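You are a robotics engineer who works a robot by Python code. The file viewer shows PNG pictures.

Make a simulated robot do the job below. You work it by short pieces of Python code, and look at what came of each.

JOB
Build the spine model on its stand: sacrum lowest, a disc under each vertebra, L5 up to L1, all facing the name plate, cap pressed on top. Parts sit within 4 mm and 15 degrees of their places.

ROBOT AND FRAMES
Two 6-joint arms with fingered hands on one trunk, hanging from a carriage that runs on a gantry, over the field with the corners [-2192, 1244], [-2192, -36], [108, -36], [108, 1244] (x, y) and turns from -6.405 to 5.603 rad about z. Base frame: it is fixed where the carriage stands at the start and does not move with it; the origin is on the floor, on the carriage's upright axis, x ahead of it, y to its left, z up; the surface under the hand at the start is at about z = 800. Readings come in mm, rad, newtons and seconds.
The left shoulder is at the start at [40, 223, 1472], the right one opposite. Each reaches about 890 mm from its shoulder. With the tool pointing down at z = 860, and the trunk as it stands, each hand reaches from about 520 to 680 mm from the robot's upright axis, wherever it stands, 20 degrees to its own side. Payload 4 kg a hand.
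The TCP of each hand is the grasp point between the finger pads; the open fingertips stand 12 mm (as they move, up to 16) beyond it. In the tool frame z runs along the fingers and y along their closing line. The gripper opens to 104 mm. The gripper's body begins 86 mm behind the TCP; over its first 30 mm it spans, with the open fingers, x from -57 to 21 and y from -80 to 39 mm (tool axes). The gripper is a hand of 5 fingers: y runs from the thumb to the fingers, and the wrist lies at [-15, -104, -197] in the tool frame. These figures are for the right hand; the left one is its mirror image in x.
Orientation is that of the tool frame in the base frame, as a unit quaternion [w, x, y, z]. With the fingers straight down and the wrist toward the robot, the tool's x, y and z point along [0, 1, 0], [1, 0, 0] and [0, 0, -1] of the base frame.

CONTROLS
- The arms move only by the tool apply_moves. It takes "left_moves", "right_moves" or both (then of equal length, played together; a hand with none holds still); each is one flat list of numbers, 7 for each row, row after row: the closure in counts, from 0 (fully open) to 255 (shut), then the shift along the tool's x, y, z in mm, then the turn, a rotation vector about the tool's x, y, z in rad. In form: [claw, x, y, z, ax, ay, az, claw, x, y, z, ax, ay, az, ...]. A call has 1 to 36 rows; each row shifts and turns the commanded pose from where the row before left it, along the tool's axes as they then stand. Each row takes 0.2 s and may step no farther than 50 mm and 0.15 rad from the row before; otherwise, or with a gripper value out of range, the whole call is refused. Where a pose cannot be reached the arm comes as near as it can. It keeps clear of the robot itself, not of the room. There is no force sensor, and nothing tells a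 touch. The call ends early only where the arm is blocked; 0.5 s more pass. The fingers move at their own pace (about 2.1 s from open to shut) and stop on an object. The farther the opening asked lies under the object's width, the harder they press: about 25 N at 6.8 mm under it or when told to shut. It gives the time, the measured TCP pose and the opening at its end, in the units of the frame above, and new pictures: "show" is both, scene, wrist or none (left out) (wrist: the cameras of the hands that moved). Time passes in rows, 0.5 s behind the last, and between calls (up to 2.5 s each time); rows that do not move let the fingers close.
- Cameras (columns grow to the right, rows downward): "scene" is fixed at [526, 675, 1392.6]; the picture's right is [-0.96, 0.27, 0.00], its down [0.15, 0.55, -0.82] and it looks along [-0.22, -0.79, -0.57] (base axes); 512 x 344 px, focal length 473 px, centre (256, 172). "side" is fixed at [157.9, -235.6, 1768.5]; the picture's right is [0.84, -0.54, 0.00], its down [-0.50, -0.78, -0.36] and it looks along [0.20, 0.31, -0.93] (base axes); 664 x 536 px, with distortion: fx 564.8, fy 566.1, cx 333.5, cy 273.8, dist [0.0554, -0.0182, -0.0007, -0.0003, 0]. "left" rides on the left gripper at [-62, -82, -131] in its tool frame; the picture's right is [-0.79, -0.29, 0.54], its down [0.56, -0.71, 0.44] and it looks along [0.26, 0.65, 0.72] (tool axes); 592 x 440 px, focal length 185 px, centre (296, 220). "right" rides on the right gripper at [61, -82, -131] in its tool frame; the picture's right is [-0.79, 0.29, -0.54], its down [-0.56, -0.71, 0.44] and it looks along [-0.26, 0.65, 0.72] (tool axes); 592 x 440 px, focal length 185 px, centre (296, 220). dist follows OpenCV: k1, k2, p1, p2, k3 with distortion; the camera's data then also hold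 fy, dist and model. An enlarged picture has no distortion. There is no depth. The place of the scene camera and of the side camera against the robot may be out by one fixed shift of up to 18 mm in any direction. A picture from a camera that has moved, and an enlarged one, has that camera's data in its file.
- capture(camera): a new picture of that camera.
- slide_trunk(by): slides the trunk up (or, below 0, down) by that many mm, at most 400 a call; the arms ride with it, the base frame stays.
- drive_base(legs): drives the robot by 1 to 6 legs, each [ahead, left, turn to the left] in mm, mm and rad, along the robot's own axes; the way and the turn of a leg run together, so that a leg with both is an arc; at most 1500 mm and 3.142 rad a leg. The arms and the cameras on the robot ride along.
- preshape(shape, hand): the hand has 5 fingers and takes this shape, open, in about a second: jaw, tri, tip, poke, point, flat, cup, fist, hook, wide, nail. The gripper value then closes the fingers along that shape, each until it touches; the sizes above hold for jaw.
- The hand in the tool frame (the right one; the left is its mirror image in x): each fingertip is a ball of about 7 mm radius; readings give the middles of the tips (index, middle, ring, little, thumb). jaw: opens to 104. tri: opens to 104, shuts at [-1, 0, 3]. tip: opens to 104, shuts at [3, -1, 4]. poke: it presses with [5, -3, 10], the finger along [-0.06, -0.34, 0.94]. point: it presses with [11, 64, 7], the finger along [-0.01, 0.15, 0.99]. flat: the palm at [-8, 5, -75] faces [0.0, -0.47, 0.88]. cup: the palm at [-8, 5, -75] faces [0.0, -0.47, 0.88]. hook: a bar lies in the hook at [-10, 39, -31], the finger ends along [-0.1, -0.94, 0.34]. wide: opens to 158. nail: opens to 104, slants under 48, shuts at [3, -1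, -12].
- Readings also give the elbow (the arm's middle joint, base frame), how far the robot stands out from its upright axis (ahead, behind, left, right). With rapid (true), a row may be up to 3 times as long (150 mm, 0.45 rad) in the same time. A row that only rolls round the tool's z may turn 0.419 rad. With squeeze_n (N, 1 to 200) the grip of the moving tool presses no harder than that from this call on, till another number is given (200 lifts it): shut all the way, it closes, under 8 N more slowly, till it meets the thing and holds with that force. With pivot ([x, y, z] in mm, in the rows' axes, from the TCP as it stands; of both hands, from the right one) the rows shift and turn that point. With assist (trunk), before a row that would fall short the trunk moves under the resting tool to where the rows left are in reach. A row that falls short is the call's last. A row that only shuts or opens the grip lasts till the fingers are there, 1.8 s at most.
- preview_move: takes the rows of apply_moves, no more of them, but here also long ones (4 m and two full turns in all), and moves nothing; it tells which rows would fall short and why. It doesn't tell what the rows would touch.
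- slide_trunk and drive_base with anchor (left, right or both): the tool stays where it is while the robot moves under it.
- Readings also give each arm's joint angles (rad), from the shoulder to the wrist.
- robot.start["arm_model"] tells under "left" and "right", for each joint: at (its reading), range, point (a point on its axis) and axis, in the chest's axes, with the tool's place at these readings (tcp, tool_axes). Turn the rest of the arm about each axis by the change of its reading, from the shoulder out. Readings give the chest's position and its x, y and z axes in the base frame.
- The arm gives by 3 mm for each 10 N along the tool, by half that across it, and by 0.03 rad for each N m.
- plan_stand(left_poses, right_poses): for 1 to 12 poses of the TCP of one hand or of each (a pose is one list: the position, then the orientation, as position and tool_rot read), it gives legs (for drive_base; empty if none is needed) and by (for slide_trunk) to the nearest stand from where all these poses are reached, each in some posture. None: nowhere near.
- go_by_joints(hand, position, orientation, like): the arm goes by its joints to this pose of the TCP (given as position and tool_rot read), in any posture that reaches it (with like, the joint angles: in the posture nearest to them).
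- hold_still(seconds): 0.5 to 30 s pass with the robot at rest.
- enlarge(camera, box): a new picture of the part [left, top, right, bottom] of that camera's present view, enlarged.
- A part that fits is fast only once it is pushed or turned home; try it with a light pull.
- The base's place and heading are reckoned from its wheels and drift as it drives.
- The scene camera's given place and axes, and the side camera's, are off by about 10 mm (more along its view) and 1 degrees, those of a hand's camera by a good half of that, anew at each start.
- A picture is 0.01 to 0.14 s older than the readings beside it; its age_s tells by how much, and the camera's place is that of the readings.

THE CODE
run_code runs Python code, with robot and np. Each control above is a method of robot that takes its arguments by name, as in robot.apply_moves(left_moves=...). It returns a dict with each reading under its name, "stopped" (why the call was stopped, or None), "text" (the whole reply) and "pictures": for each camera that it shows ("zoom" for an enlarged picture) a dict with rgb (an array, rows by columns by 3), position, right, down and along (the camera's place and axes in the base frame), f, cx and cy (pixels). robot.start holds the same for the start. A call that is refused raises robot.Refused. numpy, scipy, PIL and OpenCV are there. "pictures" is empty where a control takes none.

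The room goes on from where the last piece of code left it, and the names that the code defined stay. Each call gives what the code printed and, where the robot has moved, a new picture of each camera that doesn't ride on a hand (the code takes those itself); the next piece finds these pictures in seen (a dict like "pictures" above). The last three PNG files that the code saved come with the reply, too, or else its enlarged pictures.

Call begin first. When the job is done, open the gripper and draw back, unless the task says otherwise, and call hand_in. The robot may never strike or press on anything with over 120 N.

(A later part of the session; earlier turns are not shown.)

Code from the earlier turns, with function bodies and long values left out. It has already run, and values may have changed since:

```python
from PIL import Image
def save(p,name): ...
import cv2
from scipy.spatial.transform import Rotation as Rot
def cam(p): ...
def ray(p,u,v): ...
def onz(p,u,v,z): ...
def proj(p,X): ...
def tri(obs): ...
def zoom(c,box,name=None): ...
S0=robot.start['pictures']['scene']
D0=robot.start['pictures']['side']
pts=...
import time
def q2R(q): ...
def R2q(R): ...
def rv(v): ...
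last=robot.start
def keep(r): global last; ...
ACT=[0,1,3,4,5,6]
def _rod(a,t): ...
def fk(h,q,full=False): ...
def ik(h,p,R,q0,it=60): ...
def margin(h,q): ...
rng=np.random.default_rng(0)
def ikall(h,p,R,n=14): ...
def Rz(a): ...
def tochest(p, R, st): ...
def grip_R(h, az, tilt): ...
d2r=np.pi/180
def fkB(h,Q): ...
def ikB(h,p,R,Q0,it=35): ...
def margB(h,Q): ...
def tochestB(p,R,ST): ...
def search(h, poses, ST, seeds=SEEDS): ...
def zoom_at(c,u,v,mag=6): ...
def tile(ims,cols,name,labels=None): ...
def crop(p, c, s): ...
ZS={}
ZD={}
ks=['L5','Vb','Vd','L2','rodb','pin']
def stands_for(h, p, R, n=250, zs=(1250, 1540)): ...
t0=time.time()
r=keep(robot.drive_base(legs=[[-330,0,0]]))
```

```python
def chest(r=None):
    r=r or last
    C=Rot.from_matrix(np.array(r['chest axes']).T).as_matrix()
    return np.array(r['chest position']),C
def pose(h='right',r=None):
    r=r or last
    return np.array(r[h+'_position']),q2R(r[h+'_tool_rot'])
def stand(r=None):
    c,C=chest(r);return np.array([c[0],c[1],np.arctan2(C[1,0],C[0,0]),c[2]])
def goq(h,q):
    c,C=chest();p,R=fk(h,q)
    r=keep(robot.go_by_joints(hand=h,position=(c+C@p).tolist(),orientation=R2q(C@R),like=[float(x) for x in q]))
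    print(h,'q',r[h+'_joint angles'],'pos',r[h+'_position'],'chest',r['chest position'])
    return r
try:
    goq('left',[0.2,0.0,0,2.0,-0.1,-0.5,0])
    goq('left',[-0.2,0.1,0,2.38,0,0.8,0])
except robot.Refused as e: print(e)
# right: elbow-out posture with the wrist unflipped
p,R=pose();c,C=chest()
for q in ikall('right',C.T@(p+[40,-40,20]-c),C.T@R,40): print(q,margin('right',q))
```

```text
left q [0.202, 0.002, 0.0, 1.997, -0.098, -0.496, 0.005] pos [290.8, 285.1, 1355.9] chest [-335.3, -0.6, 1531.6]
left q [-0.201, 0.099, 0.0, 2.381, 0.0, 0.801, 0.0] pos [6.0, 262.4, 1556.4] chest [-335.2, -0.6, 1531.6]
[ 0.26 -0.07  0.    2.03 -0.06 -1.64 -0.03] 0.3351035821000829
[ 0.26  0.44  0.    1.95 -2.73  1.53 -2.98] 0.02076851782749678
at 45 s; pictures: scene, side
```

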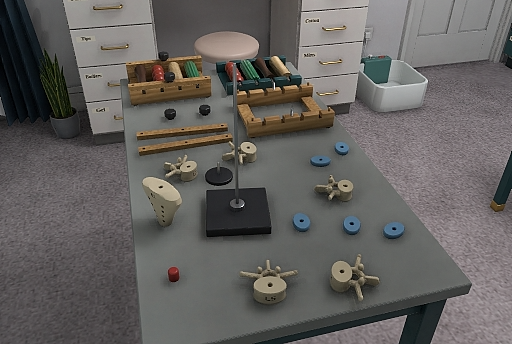

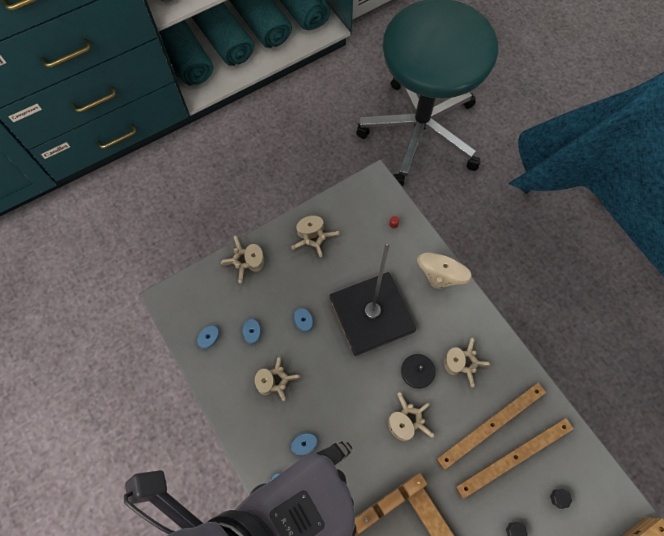

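```python
print(onz(D0,0,212,0),onz(D0,188,122,0),onz(D0,350,42,0))
r=keep(robot.drive_base(legs=[[-120,0,0]]))
try:
    goq('right',[0.3,0.3,0,2.0,0.0,-1.5,0.0])
except robot.Refused as e: print(e)
print(last['text'])
save(robot.capture(camera='right')['pictures']['right'],'a.png')
```

```text
[-314.22 1156.4     0.  ] [ 400.95 1145.42    0.  ] [1114.99 1135.04    0.  ]
right q [0.3, 0.302, 0.0, 2.002, 0.002, -1.504, 0.003] pos [89.3, -402.6, 1249.8] chest [-456.1, -1.3, 1532.3]
time: 53.2
left_position: [-113.5, 262.0, 1556.6]
left_tool_rot: [0.64, 0.312, 0.244, 0.658]
left_opening: 104.1
left_shape: jaw
left_fingertips: [[-10.7, 57.9, 2.3], [9.8, 59.8, 3.7], [30.9, 58.6, 0.3], [54.7, 55.1, -17.6], [0.0, -58.7, 1.5]]
left_joint angles: [-0.201, 0.099, 0.0, 2.381, -0.002, 0.801, 0.0]
left_elbow: [-453.8, 255.8, 1190.2]
right_position: [89.3, -402.6, 1249.8]
right_tool_rot: [0.156, 0.721, 0.674, -0.049]
right_opening: 96.0
right_shape: tip
right_fingertips: [[11.3, 58.0, 2.2], [-10.3, -3.7, -46.8], [-25.9, -7.1, -55.0], [-42.0, -9.8, -61.5], [0.3, -59.6, 1.5]]
right_joint angles: [0.3, 0.302, 0.0, 2.002, 0.002, -1.504, 0.003]
right_elbow: [-287.3, -329.4, 1228.9]
trunk travel left (down, up): [-785.0, 15.0]
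robot x, y, heading: [-454.9, -1.8, 0.004]
stands out: [611.0, 94.0, 337.0, 446.0]
chest position: [-456.1, -1.3, 1532.3]
chest axes: [[1.0, 0.004, 0.0], [-0.004, 1.0, 0.0001], [0.0, -0.0001, 1.0]]
at 53 s; pictures: scene, side, a.png
```

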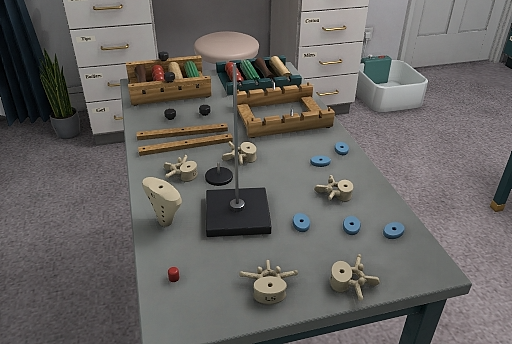

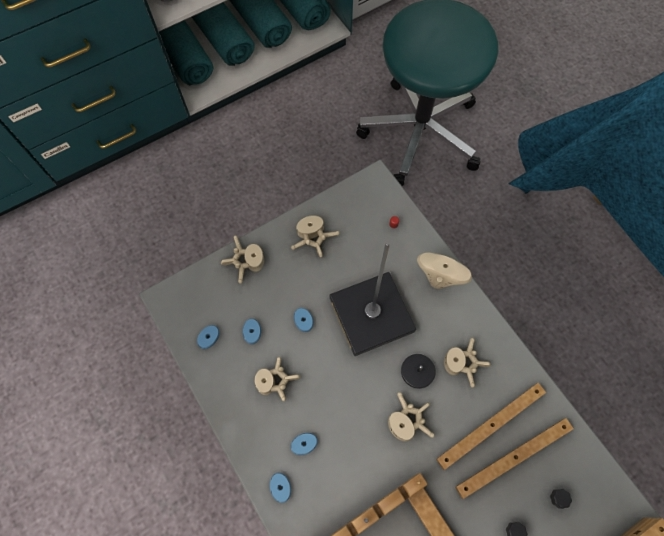

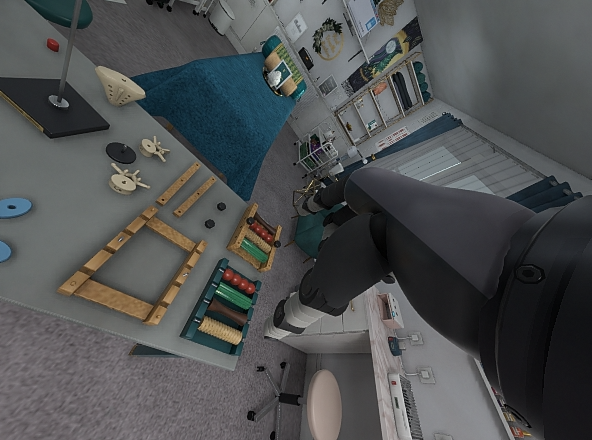

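```python
from scipy import ndimage as ndi
def look(c,X,mag=6,P=None):
    # enlarged picture about the world point X (given camera data)
    P=P or robot.capture(camera=c)['pictures'][c]
    u,v=proj(P,np.array(X,float));return zoom_at(c,u,v,mag)
def ortho(p,X0,half=35,res=0.15,U=(1,0,0),V=(0,1,0)):
    n=int(2*half/res)|1;g=(np.arange(n)-n//2)*res
    xx,yy=np.meshgrid(g,-g)
    X=np.array(X0,float)+xx.reshape(-1,1)*np.array(U)+yy.reshape(-1,1)*np.array(V)
    uv=proj(p,X).reshape(n,n,2).astype(np.float32)
    return cv2.remap(p['rgb'],uv[...,0]-.5,uv[...,1]-.5,cv2.INTER_CUBIC)
def face_fit(img,res=0.15,seedr=7.5,tol=9):
    n=img.shape[0];c=n//2
    f=cv2.GaussianBlur(img.astype(np.float32),(0,0),1.2)
    g=(np.arange(n)-c)*res;xx,yy=np.meshgrid(g,-g);rr=np.hypot(xx,yy)
    col=np.median(f[(rr>seedr)&(rr<seedr+3)],0)
    m=np.linalg.norm(f-col,axis=2)<tol
    m=ndi.binary_opening(m,iterations=3)
    lab,_=ndi.label(m);ids=lab[(rr>seedr)&(rr<seedr+3)];ids=ids[ids>0]
    m=lab==np.bincount(ids).argmax()
    full=ndi.binary_fill_holes(m);hole=full&~m
    out={}
    def ell(mask):
        cs,_=cv2.findContours(mask.astype(np.uint8),cv2.RETR_EXTERNAL,cv2.CHAIN_APPROX_NONE)
        cc=max(cs,key=len)[:,0].astype(np.float32);P=np.c_[(cc[:,0]-c)*res,(c-cc[:,1])*res].astype(np.float32)
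        k=np.ones(len(P),bool)
        for it in range(6):
            (x,y),(A,B),t=cv2.fitEllipse(P[k]);t=np.radians(t)
            q=(P-[x,y])@np.array([[np.cos(t),-np.sin(t)],[np.sin(t),np.cos(t)]])
            e=(np.hypot(q[:,0]/(A/2),q[:,1]/(B/2))-1)*min(A,B)/2
            k=np.abs(e)<max(0.15,np.percentile(np.abs(e),75))
        if A>B: A,B,t=B,A,t+np.pi/2
        return dict(c=np.array([x,y]),minor=A,major=B,az=(np.degrees(t)+90)%180-90,rms=float(e[k].std()))  # az: minor axis direction
    out['face']=ell(full)
    if hole.sum()>200: out['hole']=ell(hole)
    return out
def draw_fit(img,o,res=0.15):
    im=img.copy();c=img.shape[0]//2
    for e in o.values():
        cv2.ellipse(im,((c+e['c'][0]/res,c-e['c'][1]/res),(e['minor']/res,e['major']/res),-e['az']),(255,0,0),1,cv2.LINE_AA)
    return im
pts['L3']=pts.pop('Vb');pts['L1']=pts.pop('Vc');pts['L4']=pts.pop('Vd')
names=['S','L5','L4','L3','L2','L1','d1','d2','d3','d4','d5']
ZH={k:(885 if k=='S' else 828 if k[0]=='L' else 810) for k in names}
ZS={};ZD={};OBS=[]
for k,(a,b) in pts.items():
    ZS[k]=zoom_at('scene',*a);ZD[k]=zoom_at('side',*b)
for cn,Z,P0,ix in (('scene',ZS,S0,0),('side',ZD,D0,1)):
    ims=[]
    for k in names:
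        X0=onz(P0,pts[k][ix][0]+.5,pts[k][ix][1]+.5,ZH[k]);im=ortho(Z[k],X0,30);o=face_fit(im,tol=12)
        ims.append(draw_fit(im,o)[::1,::1])
        print(cn,k,{a:(e['c'].round(2),round(e['minor'],1),round(e['major'],1),round(e['az'],1),round(e['rms'],2)) for a,e in o.items()})
    tile(ims,4,cn+'.png',names)
```

```text
scene S {'face': (array([-1.56, -0.41]), 32.4, 72.2, np.float64(32.6), 0.63), 'hole': (array([-0.75, -1.6 ]), 9.5, 11.0, np.float64(-6.0), 0.07)}
scene L5 {'face': (array([-0.73,  0.97]), 33.7, 50.0, np.float64(76.7), 0.09), 'hole': (array([-0.72,  0.76]), 9.6, 9.8, np.float64(8.0), 0.05)}
scene L4 {'face': (array([0.13, 0.33]), 32.5, 48.0, np.float64(6.0), 0.07), 'hole': (array([0.01, 0.39]), 9.9, 11.8, np.float64(-22.2), 0.07)}
scene L3 {'face': (array([-0.17, -2.8 ]), 31.8, 44.6, np.float64(-23.9), 0.07), 'hole': (array([-0.17, -2.81]), 9.6, 10.2, np.float64(-30.8), 0.07)}
scene L2 {'face': (array([2.72, 2.73]), 31.1, 41.6, np.float64(-38.4), 0.09), 'hole': (array([2.7 , 2.81]), 9.7, 11.8, np.float64(-12.6), 0.08)}
scene L1 {'face': (array([0.08, 0.8 ]), 29.7, 39.0, np.float64(-22.4), 0.08), 'hole': (array([0.2 , 0.71]), 9.7, 11.5, np.float64(-31.6), 0.07)}
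scene d1 {'face': (array([-0.83, -2.29]), 29.4, 42.9, np.float64(-8.7), 0.06), 'hole': (array([-0.81, -2.19]), 9.6, 10.9, np.float64(-20.0), 0.07)}
scene d2 {'face': (array([-0.24, -2.66]), 29.4, 42.7, np.float64(-27.0), 0.05), 'hole': (array([-0.18, -2.55]), 9.7, 10.9, np.float64(-29.7), 0.07)}
scene d3 {'face': (array([-0.85, -2.2 ]), 29.6, 42.2, np.float64(-66.8), 0.06), 'hole': (array([-0.83, -2.19]), 9.6, 11.0, np.float64(-35.5), 0.08)}
scene d4 {'face': (array([-2.16, -3.62]), 29.7, 42.1, np.float64(77.3), 0.07), 'hole': (array([-2.11, -3.56]), 9.8, 11.8, np.float64(-29.6), 0.09)}
scene d5 {'face': (array([-4.02, -6.06]), 29.0, 43.0, np.float64(-12.7), 0.07), 'hole': (array([-3.96, -5.95]), 9.8, 12.0, np.float64(-30.2), 0.08)}
side S {'face': (array([-1.52,  2.53]), 34.1, 83.5, np.float64(34.2), 1.21), 'hole': (array([0.88, 1.09]), 9.2, 9.6, np.float64(18.6), 0.06)}
side L5 {'face': (array([-0.78,  0.84]), 33.2, 49.4, np.float64(76.9), 0.05), 'hole': (array([-0.95,  0.74]), 9.0, 9.6, np.float64(28.2), 0.07)}
side L4 {'face': (array([-0.86,  0.55]), 32.5, 46.5, np.float64(4.8), 0.05), 'hole': (array([-0.88,  0.5 ]), 9.4, 9.6, np.float64(3.4), 0.05)}
side L3 {'face': (array([-1.53,  4.32]), 31.4, 44.0, np.float64(-23.8), 0.06), 'hole': (array([-1.62,  4.28]), 9.3, 9.6, np.float64(34.5), 0.05)}
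side L2 {'face': (array([1.37, 3.04]), 30.4, 41.4, np.float64(-38.1), 0.05), 'hole': (array([0.96, 3.04]), 8.6, 9.7, np.float64(2.5), 0.1)}
side L1 {'face': (array([-0.01,  2.07]), 29.5, 38.7, np.float64(-24.2), 0.05), 'hole': (array([-0.06,  2.03]), 9.4, 9.7, np.float64(43.6), 0.05)}
side d1 {'face': (array([-1.41,  1.68]), 29.1, 41.8, np.float64(-9.6), 0.06), 'hole': (array([-1.38,  1.79]), 9.3, 9.7, np.float64(7.9), 0.04)}
side d2 {'face': (array([-1.59,  0.85]), 29.0, 41.9, np.float64(-27.6), 0.05), 'hole': (array([-1.6 ,  0.87]), 9.2, 9.7, np.float64(42.3), 0.06)}
side d3 {'face': (array([-0.97,  1.19]), 29.0, 42.0, np.float64(-66.8), 0.06), 'hole': (array([-0.99,  1.26]), 9.4, 9.6, np.float64(22.8), 0.06)}
side d4 {'face': (array([-0.91,  0.25]), 28.9, 41.7, np.float64(80.1), 0.05), 'hole': (array([-0.94,  0.23]), 9.4, 9.7, np.float64(31.9), 0.05)}
side d5 {'face': (array([-0.52,  0.32]), 29.0, 41.6, np.float64(-13.7), 0.05), 'hole': (array([-0.51,  0.31]), 9.5, 9.7, np.float64(15.9), 0.04)}
at 57 s; pictures: scene.png, side.png
```

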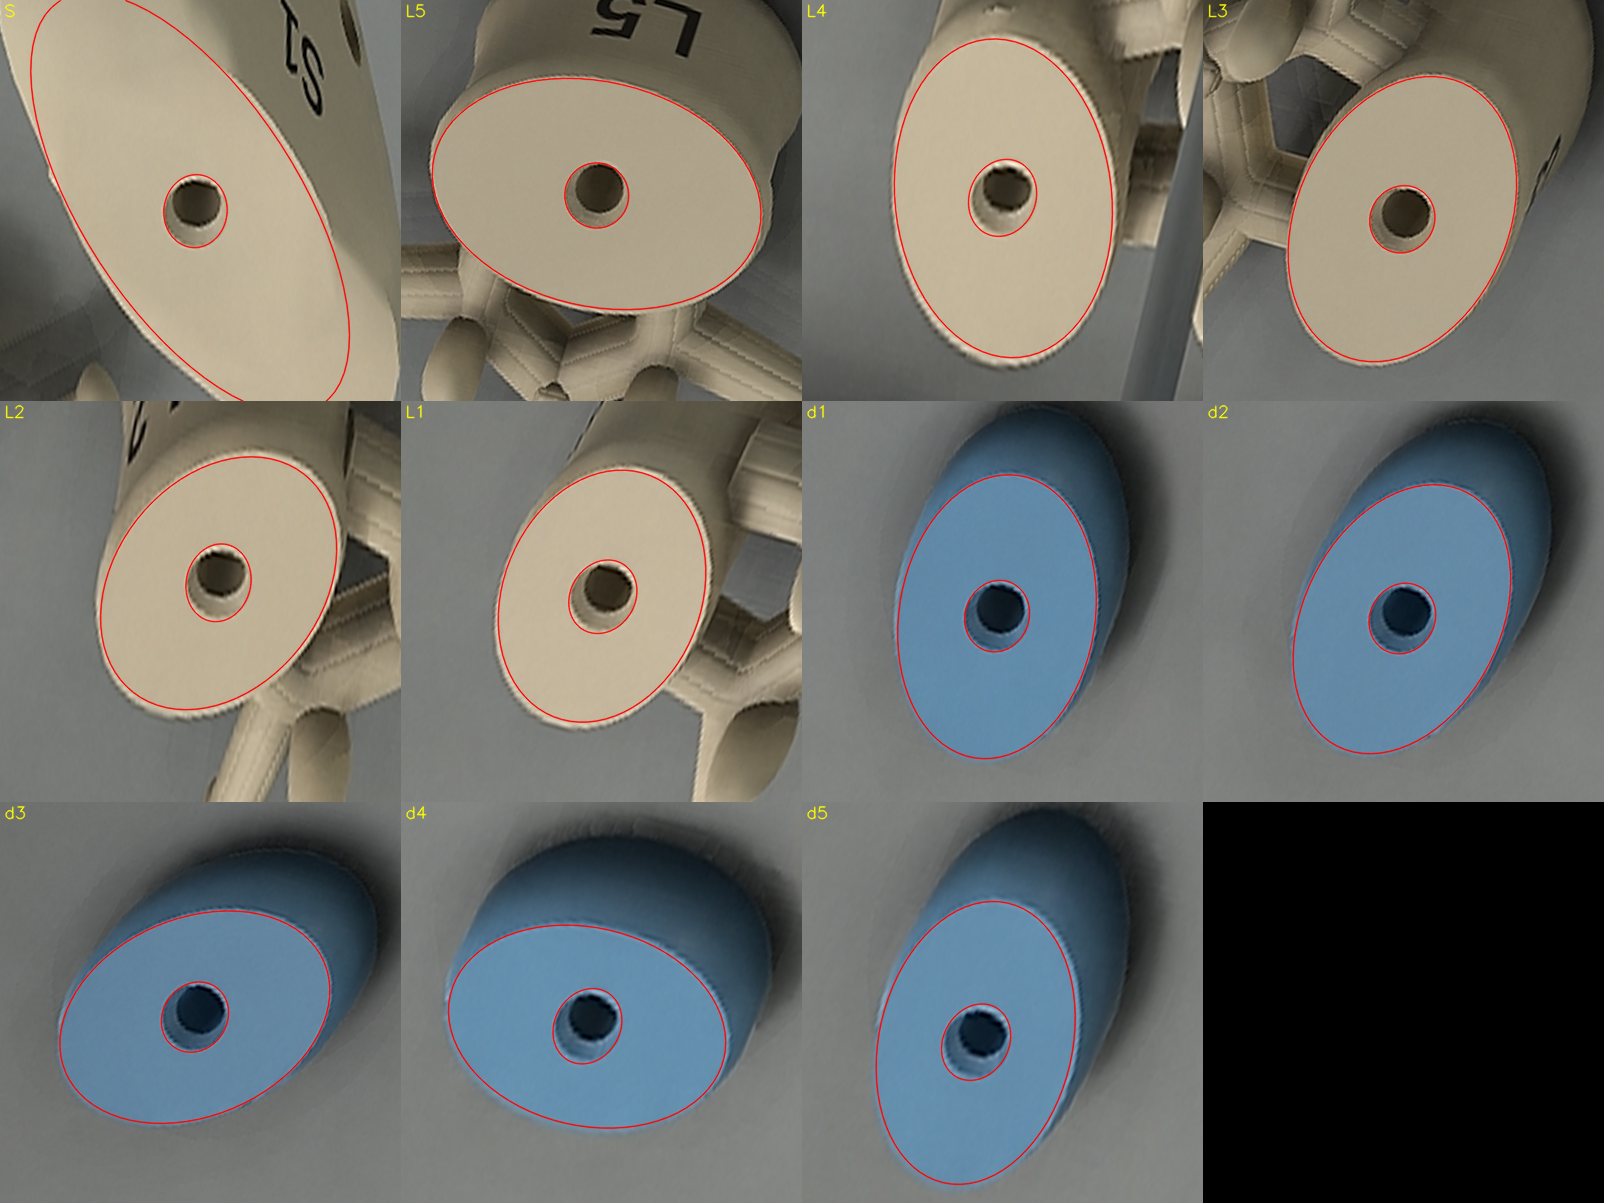

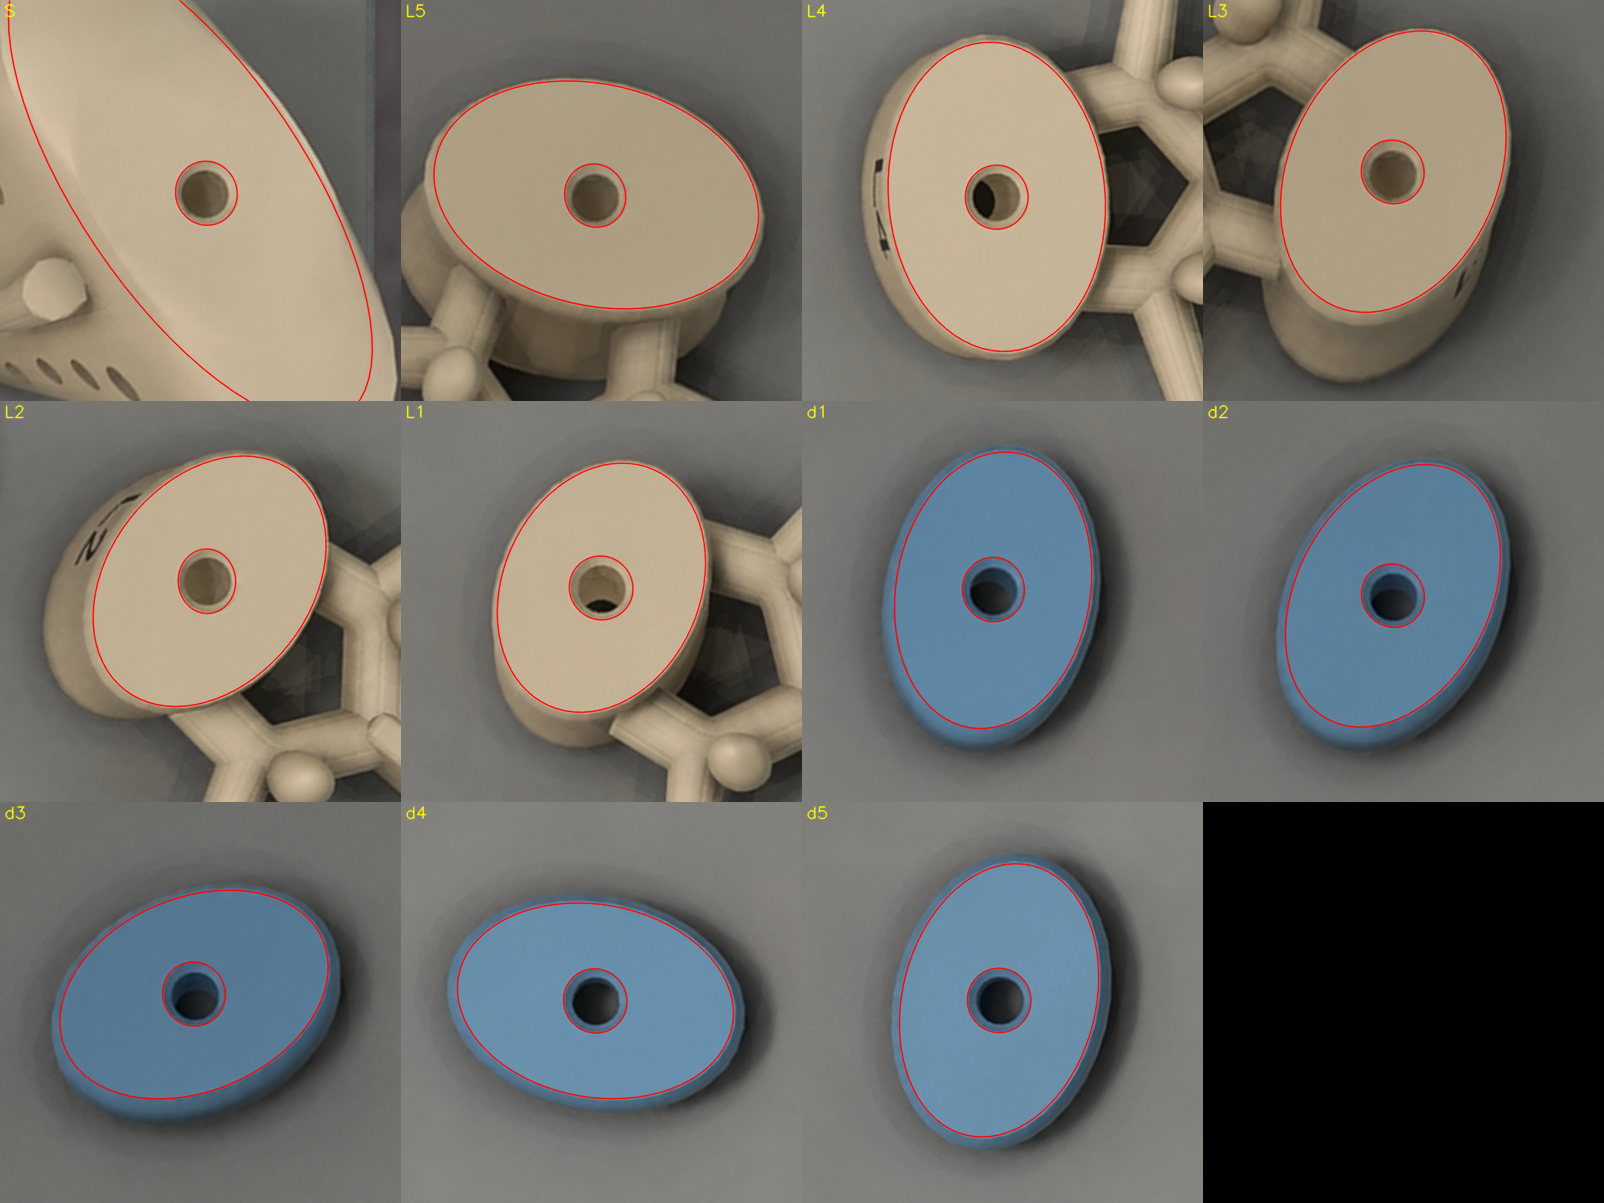

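```python
OBS=[]  # (kind, name, camera data, u, v, tool pose or None)
def measure(p,k,X0,half=30,tol=12):
    im=ortho(p,X0,half);o=face_fit(im,tol=tol)
    e=o['hole'] if k=='S' else o['face']
    X=np.array(X0,float)+[*e['c'],0]
    return X,o,draw_fit(im,o)
for cn,Z,P0,ix in (('scene',ZS,S0,0),('side',ZD,D0,1)):
    for k in names:
        X,o,_=measure(Z[k],k,onz(P0,pts[k][ix][0]+.5,pts[k][ix][1]+.5,ZH[k]))
        OBS.append(dict(c=cn,k=k,cam=cam(Z[k]),uv=proj(Z[k],X)))
POS={k:tri([(o['cam'],*o['uv']) for o in OBS if o['k']==k])[0] for k in names}
ROD=np.array([372.,-21.,1112.])
CLAW={'right':0,'left':0}
def interp(p0,R0,wps,v=25,w=0.08):
    out=[]
    for p1,R1 in wps:
        p1=np.array(p1,float);d=Rot.from_matrix(R0.T@R1).as_rotvec()
        n=max(1,int(np.ceil(max(np.linalg.norm(p1-p0)/v,np.linalg.norm(d)/w))))
        for i in range(1,n+1): out.append((p0+(p1-p0)*i/n,R0@rv(d*i/n)))
        p0,R0=p1,R1
    return out
def segd(a,b,c,d):
    t=np.linspace(0,1,25)[:,None];X=a+(b-a)*t;u=d-c
    s=np.clip((X-c)@u/(u@u),0,1)[:,None]
    return np.linalg.norm(X-(c+s*u),axis=1).min()
def arm_caps(h,q,c,C):
    p,R,P,A=fk(h,q,True);P=P@C.T+c;p=C@p+c;R=C@R;A=A@C.T;sx=1 if h=='right' else -1
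    T=lambda x,y,z:p+R@np.array([sx*x,y,z])
    W=P[4];W2=P[3]-A[3]*((P[3]-W)@A[3])
    return [('upper',P[1],P[2],75),('fore',P[2],W2,58),('wrist',W2,W,62),('flange',W,T(-15,-45,-118),50),('cam',T(61,-82,-131),T(55,-100,-150),24),('palm',T(-17,-35,-105),T(-17,15,-72),41)]
def clear(h,q,c,C):
    out={}
    for n,a,b,r_ in arm_caps(h,q,c,C):
        out[n]=min(segd(a,b,np.array([ROD[0],ROD[1],800.]),ROD)-r_-3,min(a[2],b[2])-r_-(830 if n in('palm',) else 890))
    return out
def check(h,poses,q=None,cC=None):
    c,C=cC or chest();q=np.array(last[h+'_joint angles'] if q is None else q);mg=9;cl={};s5=9
    for i,(p,R) in enumerate(poses):
        qn,ok=ik(h,C.T@(p-c),C.T@R,q)
        if not ok or np.abs(qn-q).max()>0.6: return dict(ok=False,i=i,n=len(poses),q=qn)
        q=qn;mg=min(mg,margin(h,q));s5=min(s5,abs(q[5]))
        for k,v in clear(h,q,c,C).items(): cl[k]=round(min(cl.get(k,1e9),float(v)))
    return dict(ok=True,margin=round(mg,2),s5=round(float(s5),2),clear=cl,q=q)
def run_poses(h,p0,R0,poses,claw=None,**kw):
    if claw is not None: CLAW[h]=claw
    rows=[]
    for p,R in poses:
        rows.append([CLAW[h],*(R0.T@(p-p0)),*Rot.from_matrix(R0.T@R).as_rotvec()]);p0,R0=p,R
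    for i in range(0,len(rows),36):
        r=keep(robot.apply_moves(**{h+'_moves':[float(x) for row in rows[i:i+36] for x in row]},**kw))
        if r['stopped']: print(r['text']);raise RuntimeError('stopped')
    return r
def move(wps,h='right',v=25,w=0.08,claw=None,minclear=15,dry=False,**kw):
    p0,R0=pose(h);ps=interp(p0,R0,wps,v,w);ck=check(h,ps)
    if dry or not ck['ok'] or min(ck['clear'].values())<minclear:
        print('check',ck)
        if dry: return ck
        raise RuntimeError('path not ok')
    r=run_poses(h,p0,R0,ps,claw,**kw)
    p,R=pose(h);print('at',p,'err',(p-wps[-1][0]).round(1),'rot',round(Rot.from_matrix(R@wps[-1][1].T).magnitude(),4),'open',r[h+'_opening'],'mg',ck['margin'],'chestz',r['chest position'][2])
    return r
def drive_to(x,y,th):
    s=stand();d=Rz(s[2]).T@np.array([x-s[0],y-s[1],0]);dt=th-s[2]
    if abs(dt)<1e-3: legs=[[d[0],d[1],0]]
    else: legs=[[d[0],d[1],0],[0,0,dt]]
    r=keep(robot.drive_base(legs=[[float(a) for a in l] for l in legs]));print('stand',stand());return r
# stands for the sacrum: pick at az -54, thread at some az
t0=time.time();T25=25*d2r
for azp in (0,-190):
    poses=[([509,-34,z],grip_R('right',-56*d2r,T25)) for z in (870,980,1100,1220)]
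    poses+=[([509+(372-509)*s,-30,1220],grip_R('right',(-56+(azp+56)*s)*d2r,T25)) for s in (.25,.5,.75,1)]
    poses+=[([372,-21,z],grip_R('right',azp*d2r,T25)) for z in (1100,1000,900)]
    ST=stands_for('right',*poses[-1],600)
    res=search('right',poses,ST);print(azp,len(res),time.time()-t0)
    for m_,s,P in res[:6]: print('   ',round(m_,2),s,P[0,ACT],P[-1,ACT])
```

```text
0 43 3.5006444454193115
    0.38 [-101.1    65.98    0.52 1371.85] [ 0.01  0.61  1.57  1.09 -0.97 -0.07] [ 0.04  0.59  1.73  1.36 -1.63 -0.72]
    0.38 [-117.95  104.08    0.5  1488.57] [ 0.26  0.5   0.91  1.29 -0.9  -0.65] [ 0.18  0.46  1.19  1.21 -1.57 -1.15]
    0.37 [-153.75  -23.51    0.72 1509.33] [ 0.28  0.48  0.82  1.28 -0.73 -0.55] [ 0.21  0.44  1.08  1.22 -1.41 -1.07]
    0.32 [-114.78   37.57    0.61 1533.43] [ 0.27  0.46  0.77  1.34 -0.76 -0.72] [ 0.17  0.41  1.08  1.19 -1.43 -1.18]
    0.27 [-265.16  -15.59    0.82 1363.34] [ 0.33  0.77  0.96  1.33 -0.91 -0.29] [ 0.3   0.77  1.16  1.49 -1.55 -0.89]
    0.25 [ -69.95  220.21    0.32 1468.7 ] [ 0.28  0.54  0.93  1.32 -1.06 -0.77] [ 0.17  0.5   1.25  1.21 -1.72 -1.25]
-190 0 6.814439058303833
at 57 s; pictures: none, as the robot has not moved
```

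```python
drive_to(-115,80,0.52)
print(pose(),last['stands out'])
r=keep(robot.slide_trunk(by=-70))
p,R=pose();print(p)
cands=[([330,-150,1190],-60,25),([400,-60,1200],-100,25),([400,-60,1220],-10,25),([250,-150,1050],-10,25),([200,-80,1000],-100,25),([230,50,1000],-130,25),([430,-180,1000],-60,25),([250,0,1000],-40,10)]
for X,az,t in cands:
    R=grip_R('right',az*d2r,t*d2r)
    c,C=chest();q,ok=ik('right',C.T@(np.array(X)-c),C.T@R,np.array([.2,.6,0,1.3,1.1,-1,0]))
    print(X,az,ok,q,round(margin('right',q),2),{k:round(float(v)) for k,v in clear('right',q,c,C).items()})
```

```text
stand [-116.6    79.5     0.53 1532.3 ]
(array([ 556.7,    8.2, 1249.1]), array([[-0.41,  0.87,  0.27],
       [ 0.87,  0.46, -0.18],
       [-0.28,  0.16, -0.95]])) [612.0, 94.0, 337.0, 447.0]
[ 555.5    8.3 1181. ]
[330, -150, 1190] -60 False [-0.44  2.11  0.    1.94  2.46 -0.16 -1.62] 0.4 {'upper': 413, 'fore': 287, 'wrist': 281, 'flange': 233, 'cam': 224, 'palm': 212}
[400, -60, 1200] -100 False [-0.27  0.97  0.    2.51  0.85 -1.33  1.32] 0.0 {'upper': 302, 'fore': 195, 'wrist': 183, 'flange': 100, 'cam': 191, 'palm': 48}
[400, -60, 1220] -10 True [-0.14  1.64  0.    1.96  2.3  -1.06 -0.57] 0.56 {'upper': 399, 'fore': 291, 'wrist': 274, 'flange': 190, 'cam': 253, 'palm': 141}
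[250, -150, 1050] -10 False [-0.89  1.84  0.    2.01  2.46 -0.36 -1.4 ] 0.26 {'upper': 389, 'fore': 139, 'wrist': 135, 'flange': 87, 'cam': 174, 'palm': 38}
[200, -80, 1000] -100 True [-1.09  0.16  0.    2.33 -0.35 -0.54  1.26] 0.06 {'upper': 313, 'fore': 200, 'wrist': 196, 'flange': 161, 'cam': 231, 'palm': 153}
[230, 50, 1000] -130 False [-0.7  -0.4   0.    2.16 -0.97 -0.6   1.15] 0.0 {'upper': 235, 'fore': 179, 'wrist': 175, 'flange': 124, 'cam': 182, 'palm': 66}
[430, -180, 1000] -60 True [-0.79  1.55  0.    1.63  2.84 -0.29 -0.99] 0.02 {'upper': 391, 'fore': 221, 'wrist': 217, 'flange': 161, 'cam': 176, 'palm': 169}
[250, 0, 1000] -40 True [-0.64  0.4   0.    2.4   0.51 -1.07 -0.03] 0.12 {'upper': 225, 'fore': 163, 'wrist': 129, 'flange': 76, 'cam': 179, 'palm': 47}
at 64 s; pictures: scene, side
```

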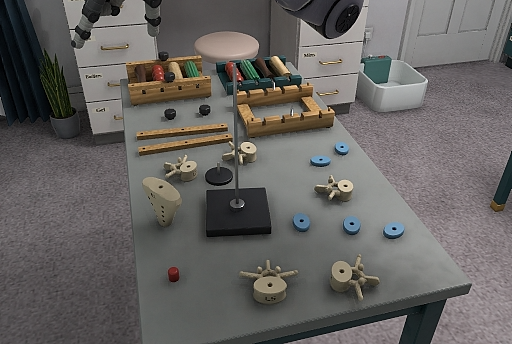

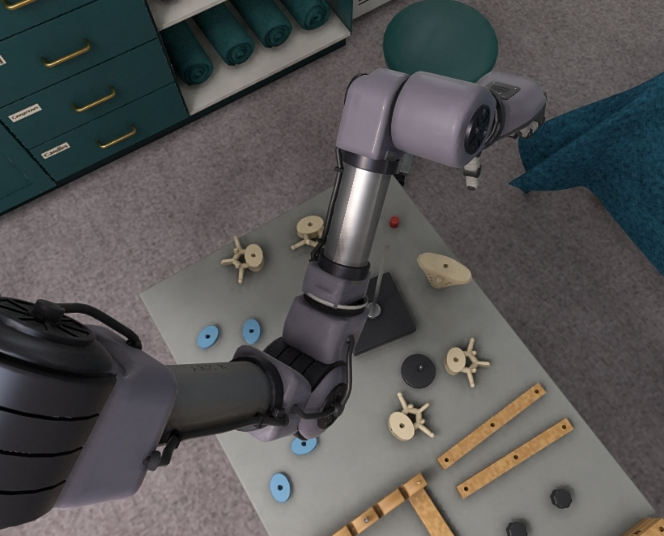

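```python
def G(az,t=25): return grip_R('right',az*d2r,t*d2r)
tour=[([520,0,1200],G(-60)),([372,-21,1200],G(0)),([420,40,1200],G(-25,35)),([480,100,1200],G(-80)),([500,120,1200],G(-110)),([530,-40,1170],G(-56)),([530,-40,1000],G(-56)),([520,-130,980],G(-15)),([520,-130,980],G(-20,45))]
p0,R0=pose();q=None
for wp in tour:
    ck=check('right',interp(p0,R0,[wp]),q);print(wp[0],ck);q=ck['q'];p0,R0=np.array(wp[0],float),wp[1]
```

```text
[520, 0, 1200] {'ok': True, 'margin': 0.45, 's5': 1.15, 'clear': {'upper': 135, 'fore': 103, 'wrist': 174, 'flange': 165, 'cam': 164, 'palm': 173}, 'q': array([ 0.12,  1.02,  0.  ,  2.  ,  1.2 , -1.15,  0.54])}
[372, -21, 1200] {'ok': True, 'margin': 0.47, 's5': 1.08, 'clear': {'upper': 310, 'fore': 223, 'wrist': 222, 'flange': 151, 'cam': 215, 'palm': 110}, 'q': array([ 0.12,  1.16,  0.  ,  2.05,  1.92, -1.48, -0.37])}
[420, 40, 1200] {'ok': True, 'margin': 0.49, 's5': 1.44, 'clear': {'upper': 260, 'fore': 210, 'wrist': 217, 'flange': 150, 'cam': 207, 'palm': 113}, 'q': array([ 0.23,  0.92,  0.  ,  1.96,  1.69, -1.44,  0.06])}
[480, 100, 1200] {'ok': True, 'margin': 0.31, 's5': 1.3, 'clear': {'upper': 135, 'fore': 117, 'wrist': 193, 'flange': 151, 'cam': 207, 'palm': 139}, 'q': array([ 0.28,  0.29,  0.  ,  2.19,  0.36, -1.67,  0.73])}
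[500, 120, 1200] {'ok': True, 'margin': 0.29, 's5': 1.66, 'clear': {'upper': 130, 'fore': 116, 'wrist': 196, 'flange': 157, 'cam': 234, 'palm': 159}, 'q': array([ 0.38, -0.11,  0.  ,  2.03, -0.36, -1.66,  0.86])}
[530, -40, 1170] {'ok': True, 'margin': 0.33, 's5': 1.01, 'clear': {'upper': 131, 'fore': 110, 'wrist': 171, 'flange': 149, 'cam': 196, 'palm': 152}, 'q': array([ 0.04,  1.14,  0.  ,  1.88,  1.4 , -1.01,  0.32])}
[530, -40, 1000] {'ok': True, 'margin': 0.66, 's5': 1.0, 'clear': {'upper': 243, 'fore': 106, 'wrist': 106, 'flange': 131, 'cam': 89, 'palm': 141}, 'q': array([ 0.07,  0.73,  0.  ,  1.55,  1.2 , -1.  , -0.06])}
[520, -130, 980] {'ok': True, 'margin': 0.37, 's5': 1.05, 'clear': {'upper': 170, 'fore': 121, 'wrist': 123, 'flange': 140, 'cam': 99, 'palm': 149}, 'q': array([ 0.55,  0.71,  0.  ,  0.76,  1.34, -1.63, -1.14])}
[520, -130, 980] {'ok': False, 'i': 0, 'n': 5, 'q': array([ 0.76,  0.67,  0.  ,  0.41,  1.22, -1.66, -1.28])}
at 64 s; pictures: none, as the robot has not moved
```

```python
VIEWS=[]
def survey(keys=None):
    r=robot.capture(camera='right');P=r['pictures']['right'];V=dict(P=P,pose=pose(),Z={},q=last['right_joint angles'],chest=chest())
    for k in (keys or names+['rodt']):
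        X=ROD if k=='rodt' else POS[k]
        if (X-P['position'])@P['along']<50: continue
        u,v=proj(P,X)
        if 15<u<577 and 15<v<425: V['Z'][k]=zoom_at('right',u,v,6 if np.linalg.norm(X-P['position'])>230 else 4)
    VIEWS.append(V);return V
survey()
for i,wp in enumerate(tour[:8]):
    move([wp],v=35,w=0.12);V=survey();print(i,list(V['Z']))
    if i==6: hz=look('scene',[530,-40,1040],3)
tile([V['P']['rgb'] for V in VIEWS],3,'a.png',list(range(9)))
save(hz,'b.png')
print(cam(V['P']),pose())
```

```text
at [ 521.3   -0.3 1197.6] err [ 1.3 -0.3 -2.4] rot 0.0062 open 96.0 mg 0.45 chestz 1462.0
0 ['S', 'L5', 'L3', 'd1']
at [ 372.1  -21.2 1200.6] err [ 0.1 -0.2  0.6] rot 0.0065 open 96.0 mg 0.47 chestz 1462.1
1 ['S', 'L5', 'L3', 'L1', 'd1', 'd2', 'd3', 'd4', 'd5', 'rodt']
at [ 419.1   39.7 1199.6] err [-0.9 -0.3 -0.4] rot 0.0039 open 96.0 mg 0.5 chestz 1462.1
2 ['S', 'L5', 'L3', 'L1', 'd1', 'd2', 'd3', 'rodt']
at [ 481.4  101.7 1200.8] err [1.4 1.7 0.8] rot 0.0041 open 96.0 mg 0.31 chestz 1462.1
3 ['S', 'L5']
at [ 500.2  120.  1201. ] err [0.2 0.  1. ] rot 0.0029 open 96.0 mg 0.29 chestz 1462.1
4 ['S', 'L5', 'L2']
at [ 529.4  -41.5 1168.4] err [-0.6 -1.5 -1.6] rot 0.0065 open 96.0 mg 0.32 chestz 1462.0
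5 ['S', 'L5', 'L3', 'd1', 'd2', 'rodt']
at [ 528.5  -38.7 1000.7] err [-1.5  1.3  0.7] rot 0.0023 open 96.0 mg 0.68 chestz 1462.1
6 ['S', 'L5', 'L3', 'd1']
at [ 519.6 -130.7  978.4] err [-0.4 -0.7 -1.6] rot 0.0074 open 96.0 mg 0.37 chestz 1462.1
7 ['S', 'L5', 'L4', 'L3', 'L2', 'L1', 'd1', 'd2', 'd3']
{'position': array([ 499.5, -207.8, 1122.7]), 'right': array([0.99, 0.03, 0.16]), 'down': array([ 0.12, -0.77, -0.63]), 'along': array([ 0.1 ,  0.64, -0.76]), 'f': 185.3, 'cx': 296.0, 'cy': 220.0, 'age_s': 0.048} (array([ 519.6, -130.7,  978.4]), array([[-0.87,  0.26, -0.41],
       [ 0.24,  0.96,  0.11],
       [ 0.43, -0.  , -0.9 ]]))
at 84 s; pictures: scene, side, a.png, b.png
```

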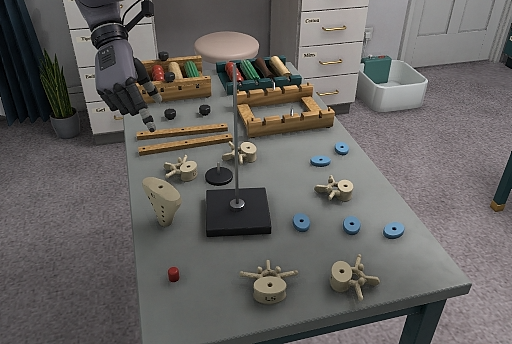

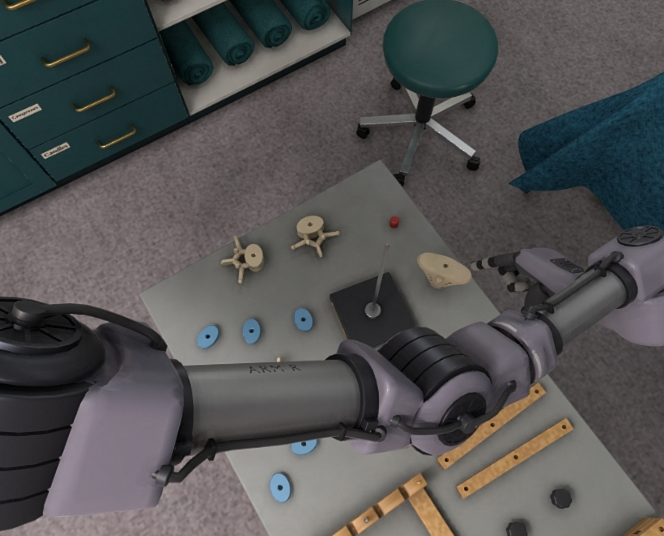

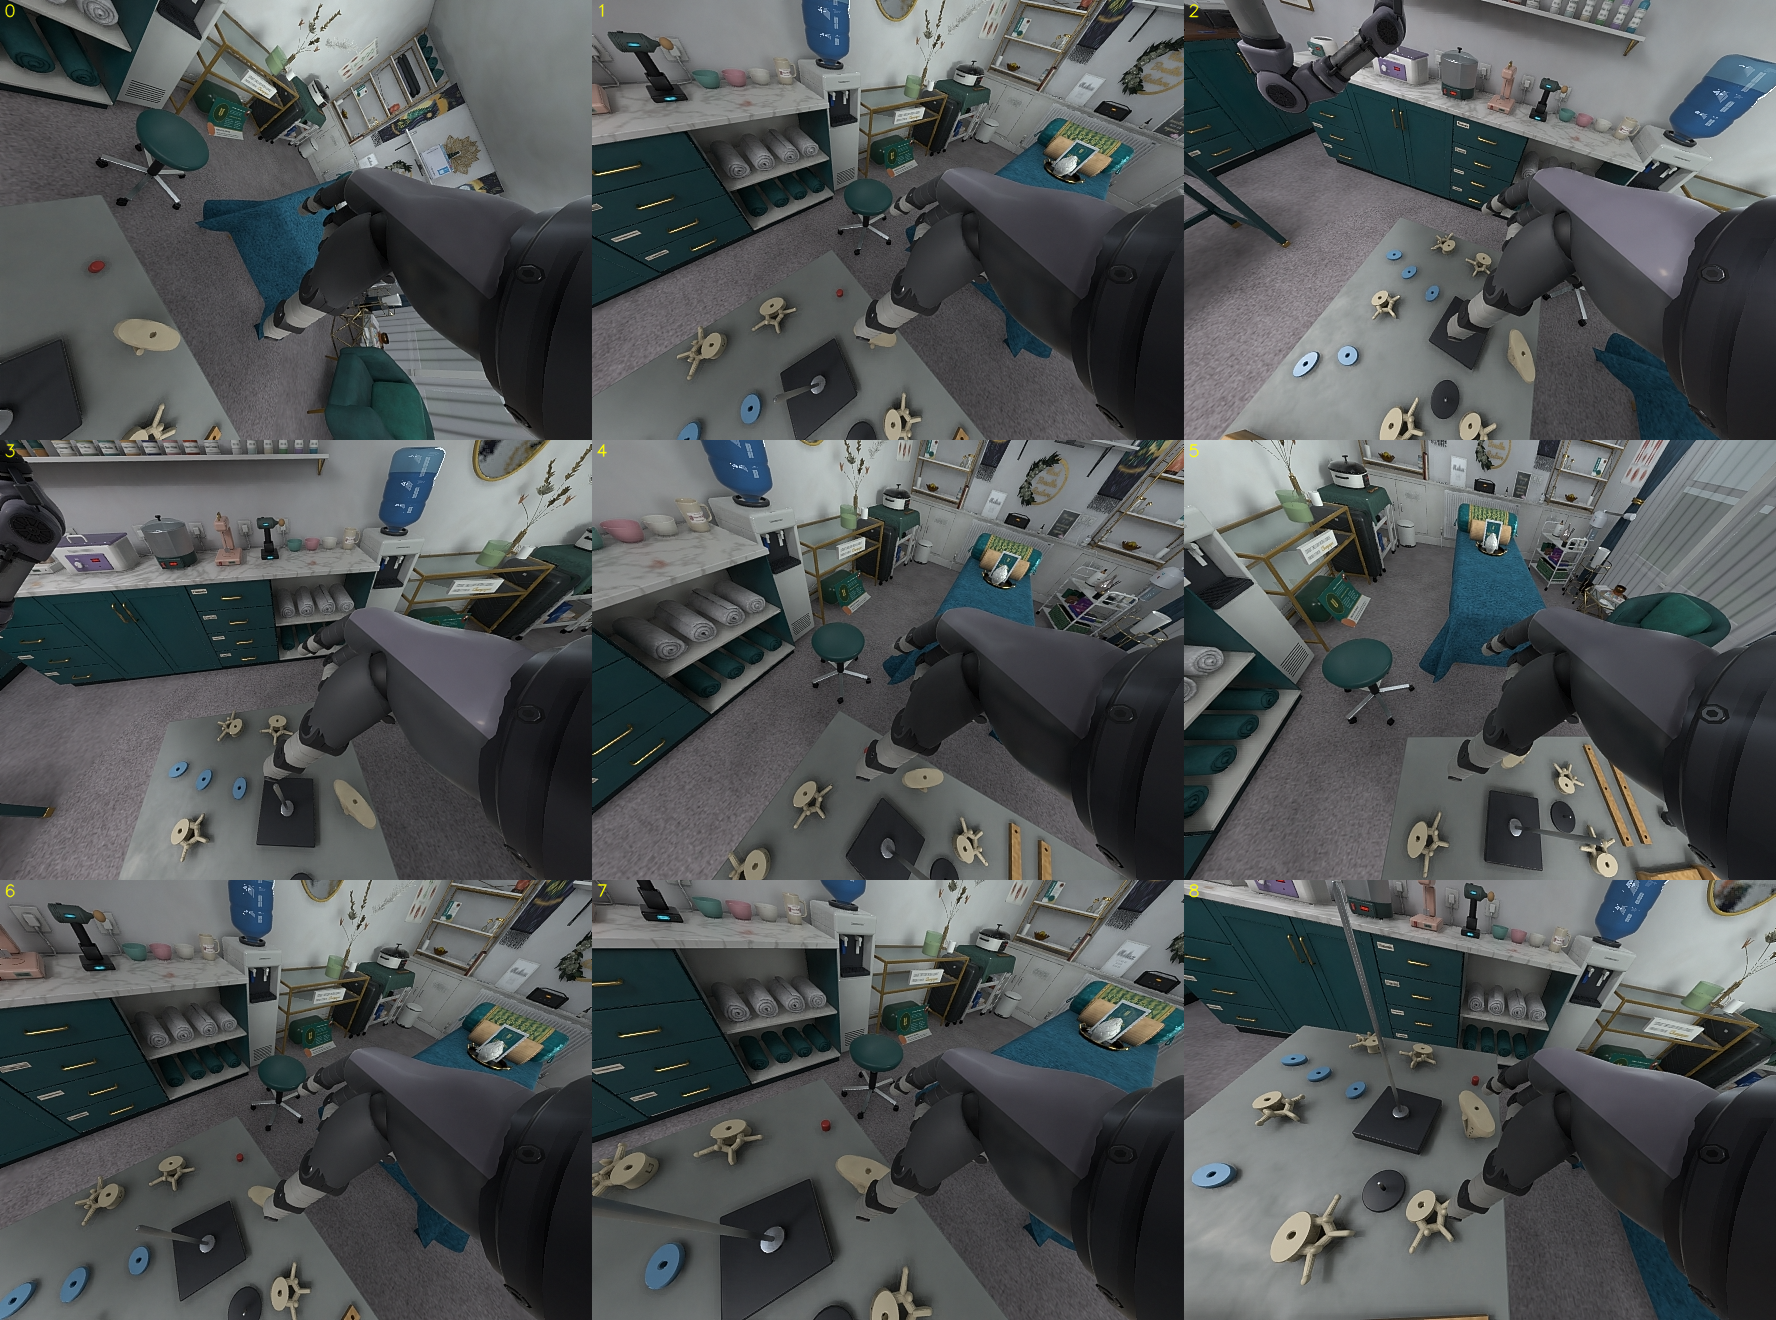

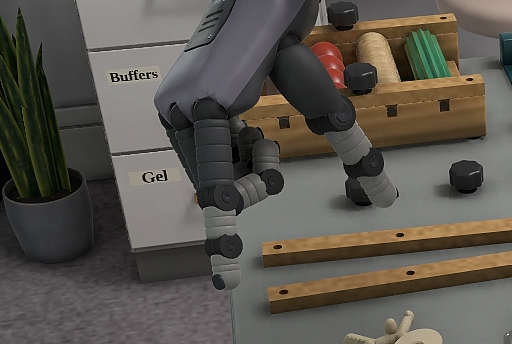

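```python
SZ={'L5':(33.4,49.4),'L4':(32.5,46.7),'L3':(31.5,44.1),'L2':(30.5,41.4),'L1':(29.5,38.8),**{f'd{i}':(29,41.8) for i in range(1,6)}}
def find_hole(p,X0,half=30,res=0.3):
    im=ortho(p,X0,half,res).astype(np.float32);g=im.mean(2)
    n=int(10/res);y,x=np.mgrid[-n:n+1,-n:n+1]*res;r=np.hypot(x,y)
    ki=(r<3).astype(np.float32);ko=((r>6)&(r<10)).astype(np.float32);ki/=ki.sum();ko/=ko.sum()
    mi=cv2.filter2D(g,-1,ki);mo=cv2.filter2D(g,-1,ko);so=np.sqrt(np.maximum(cv2.filter2D(g*g,-1,ko)-mo**2,0))
    sc=(mo-mi)/(so+4);sc[:n]=sc[-n:]=sc[:,:n]=sc[:,-n:]=-9
    i,j=np.unravel_index(sc.argmax(),sc.shape);c=g.shape[0]//2
    return np.array(X0,float)+[(j-c)*res,(c-i)*res,0],float(sc.max())
def locate(p,k,X0,half=30,tol=12):
    X1,sc=find_hole(p,X0,half)
    X,o,im=measure(p,k,X1,30,tol)
    if k=='S': good=abs(o['hole']['minor']-9.4)<1 and o['hole']['rms']<.15
    else: good=abs(o['face']['minor']-SZ[k][0])<1.8 and abs(o['face']['major']-SZ[k][1])<2.5 and o['face']['rms']<.15 and 'hole' in o and np.linalg.norm(o['hole']['c']-o['face']['c'])<.7
    return X,o,im,good
OBS=[o for o in OBS if o['c']!='right'];ims=[];lb=[]
for i,V in enumerate(VIEWS):
    for k,z in V['Z'].items():
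        if k=='rodt': continue
        try: X,o,im,good=locate(z,k,[*POS[k][:2],ZH[k]])
        except Exception as e: continue
        ims.append(cv2.resize(im,(200,200),interpolation=cv2.INTER_AREA));lb.append(f'{i} {k} {int(good)}')
        if good: OBS.append(dict(c='right',k=k,cam=cam(z),uv=proj(z,X),view=i))
print(len(OBS));tile(ims,9,'a.png',lb)
rt=[(i,V['Z']['rodt']) for i,V in enumerate(VIEWS) if 'rodt' in V['Z']]
RC=[crop(z,proj(z,ROD),300) for i,z in rt]+[crop(ZS['rodt'],(256,172),300),crop(ZD['rodt'],(332,268),300)]
tile([cv2.resize(c['rgb'],None,fx=2,fy=2,interpolation=cv2.INTER_CUBIC) for c in RC],3,'b.png',[i for i,z in rt]+['scene','side'])
```

```text
58
at 84 s; pictures: a.png, b.png
```

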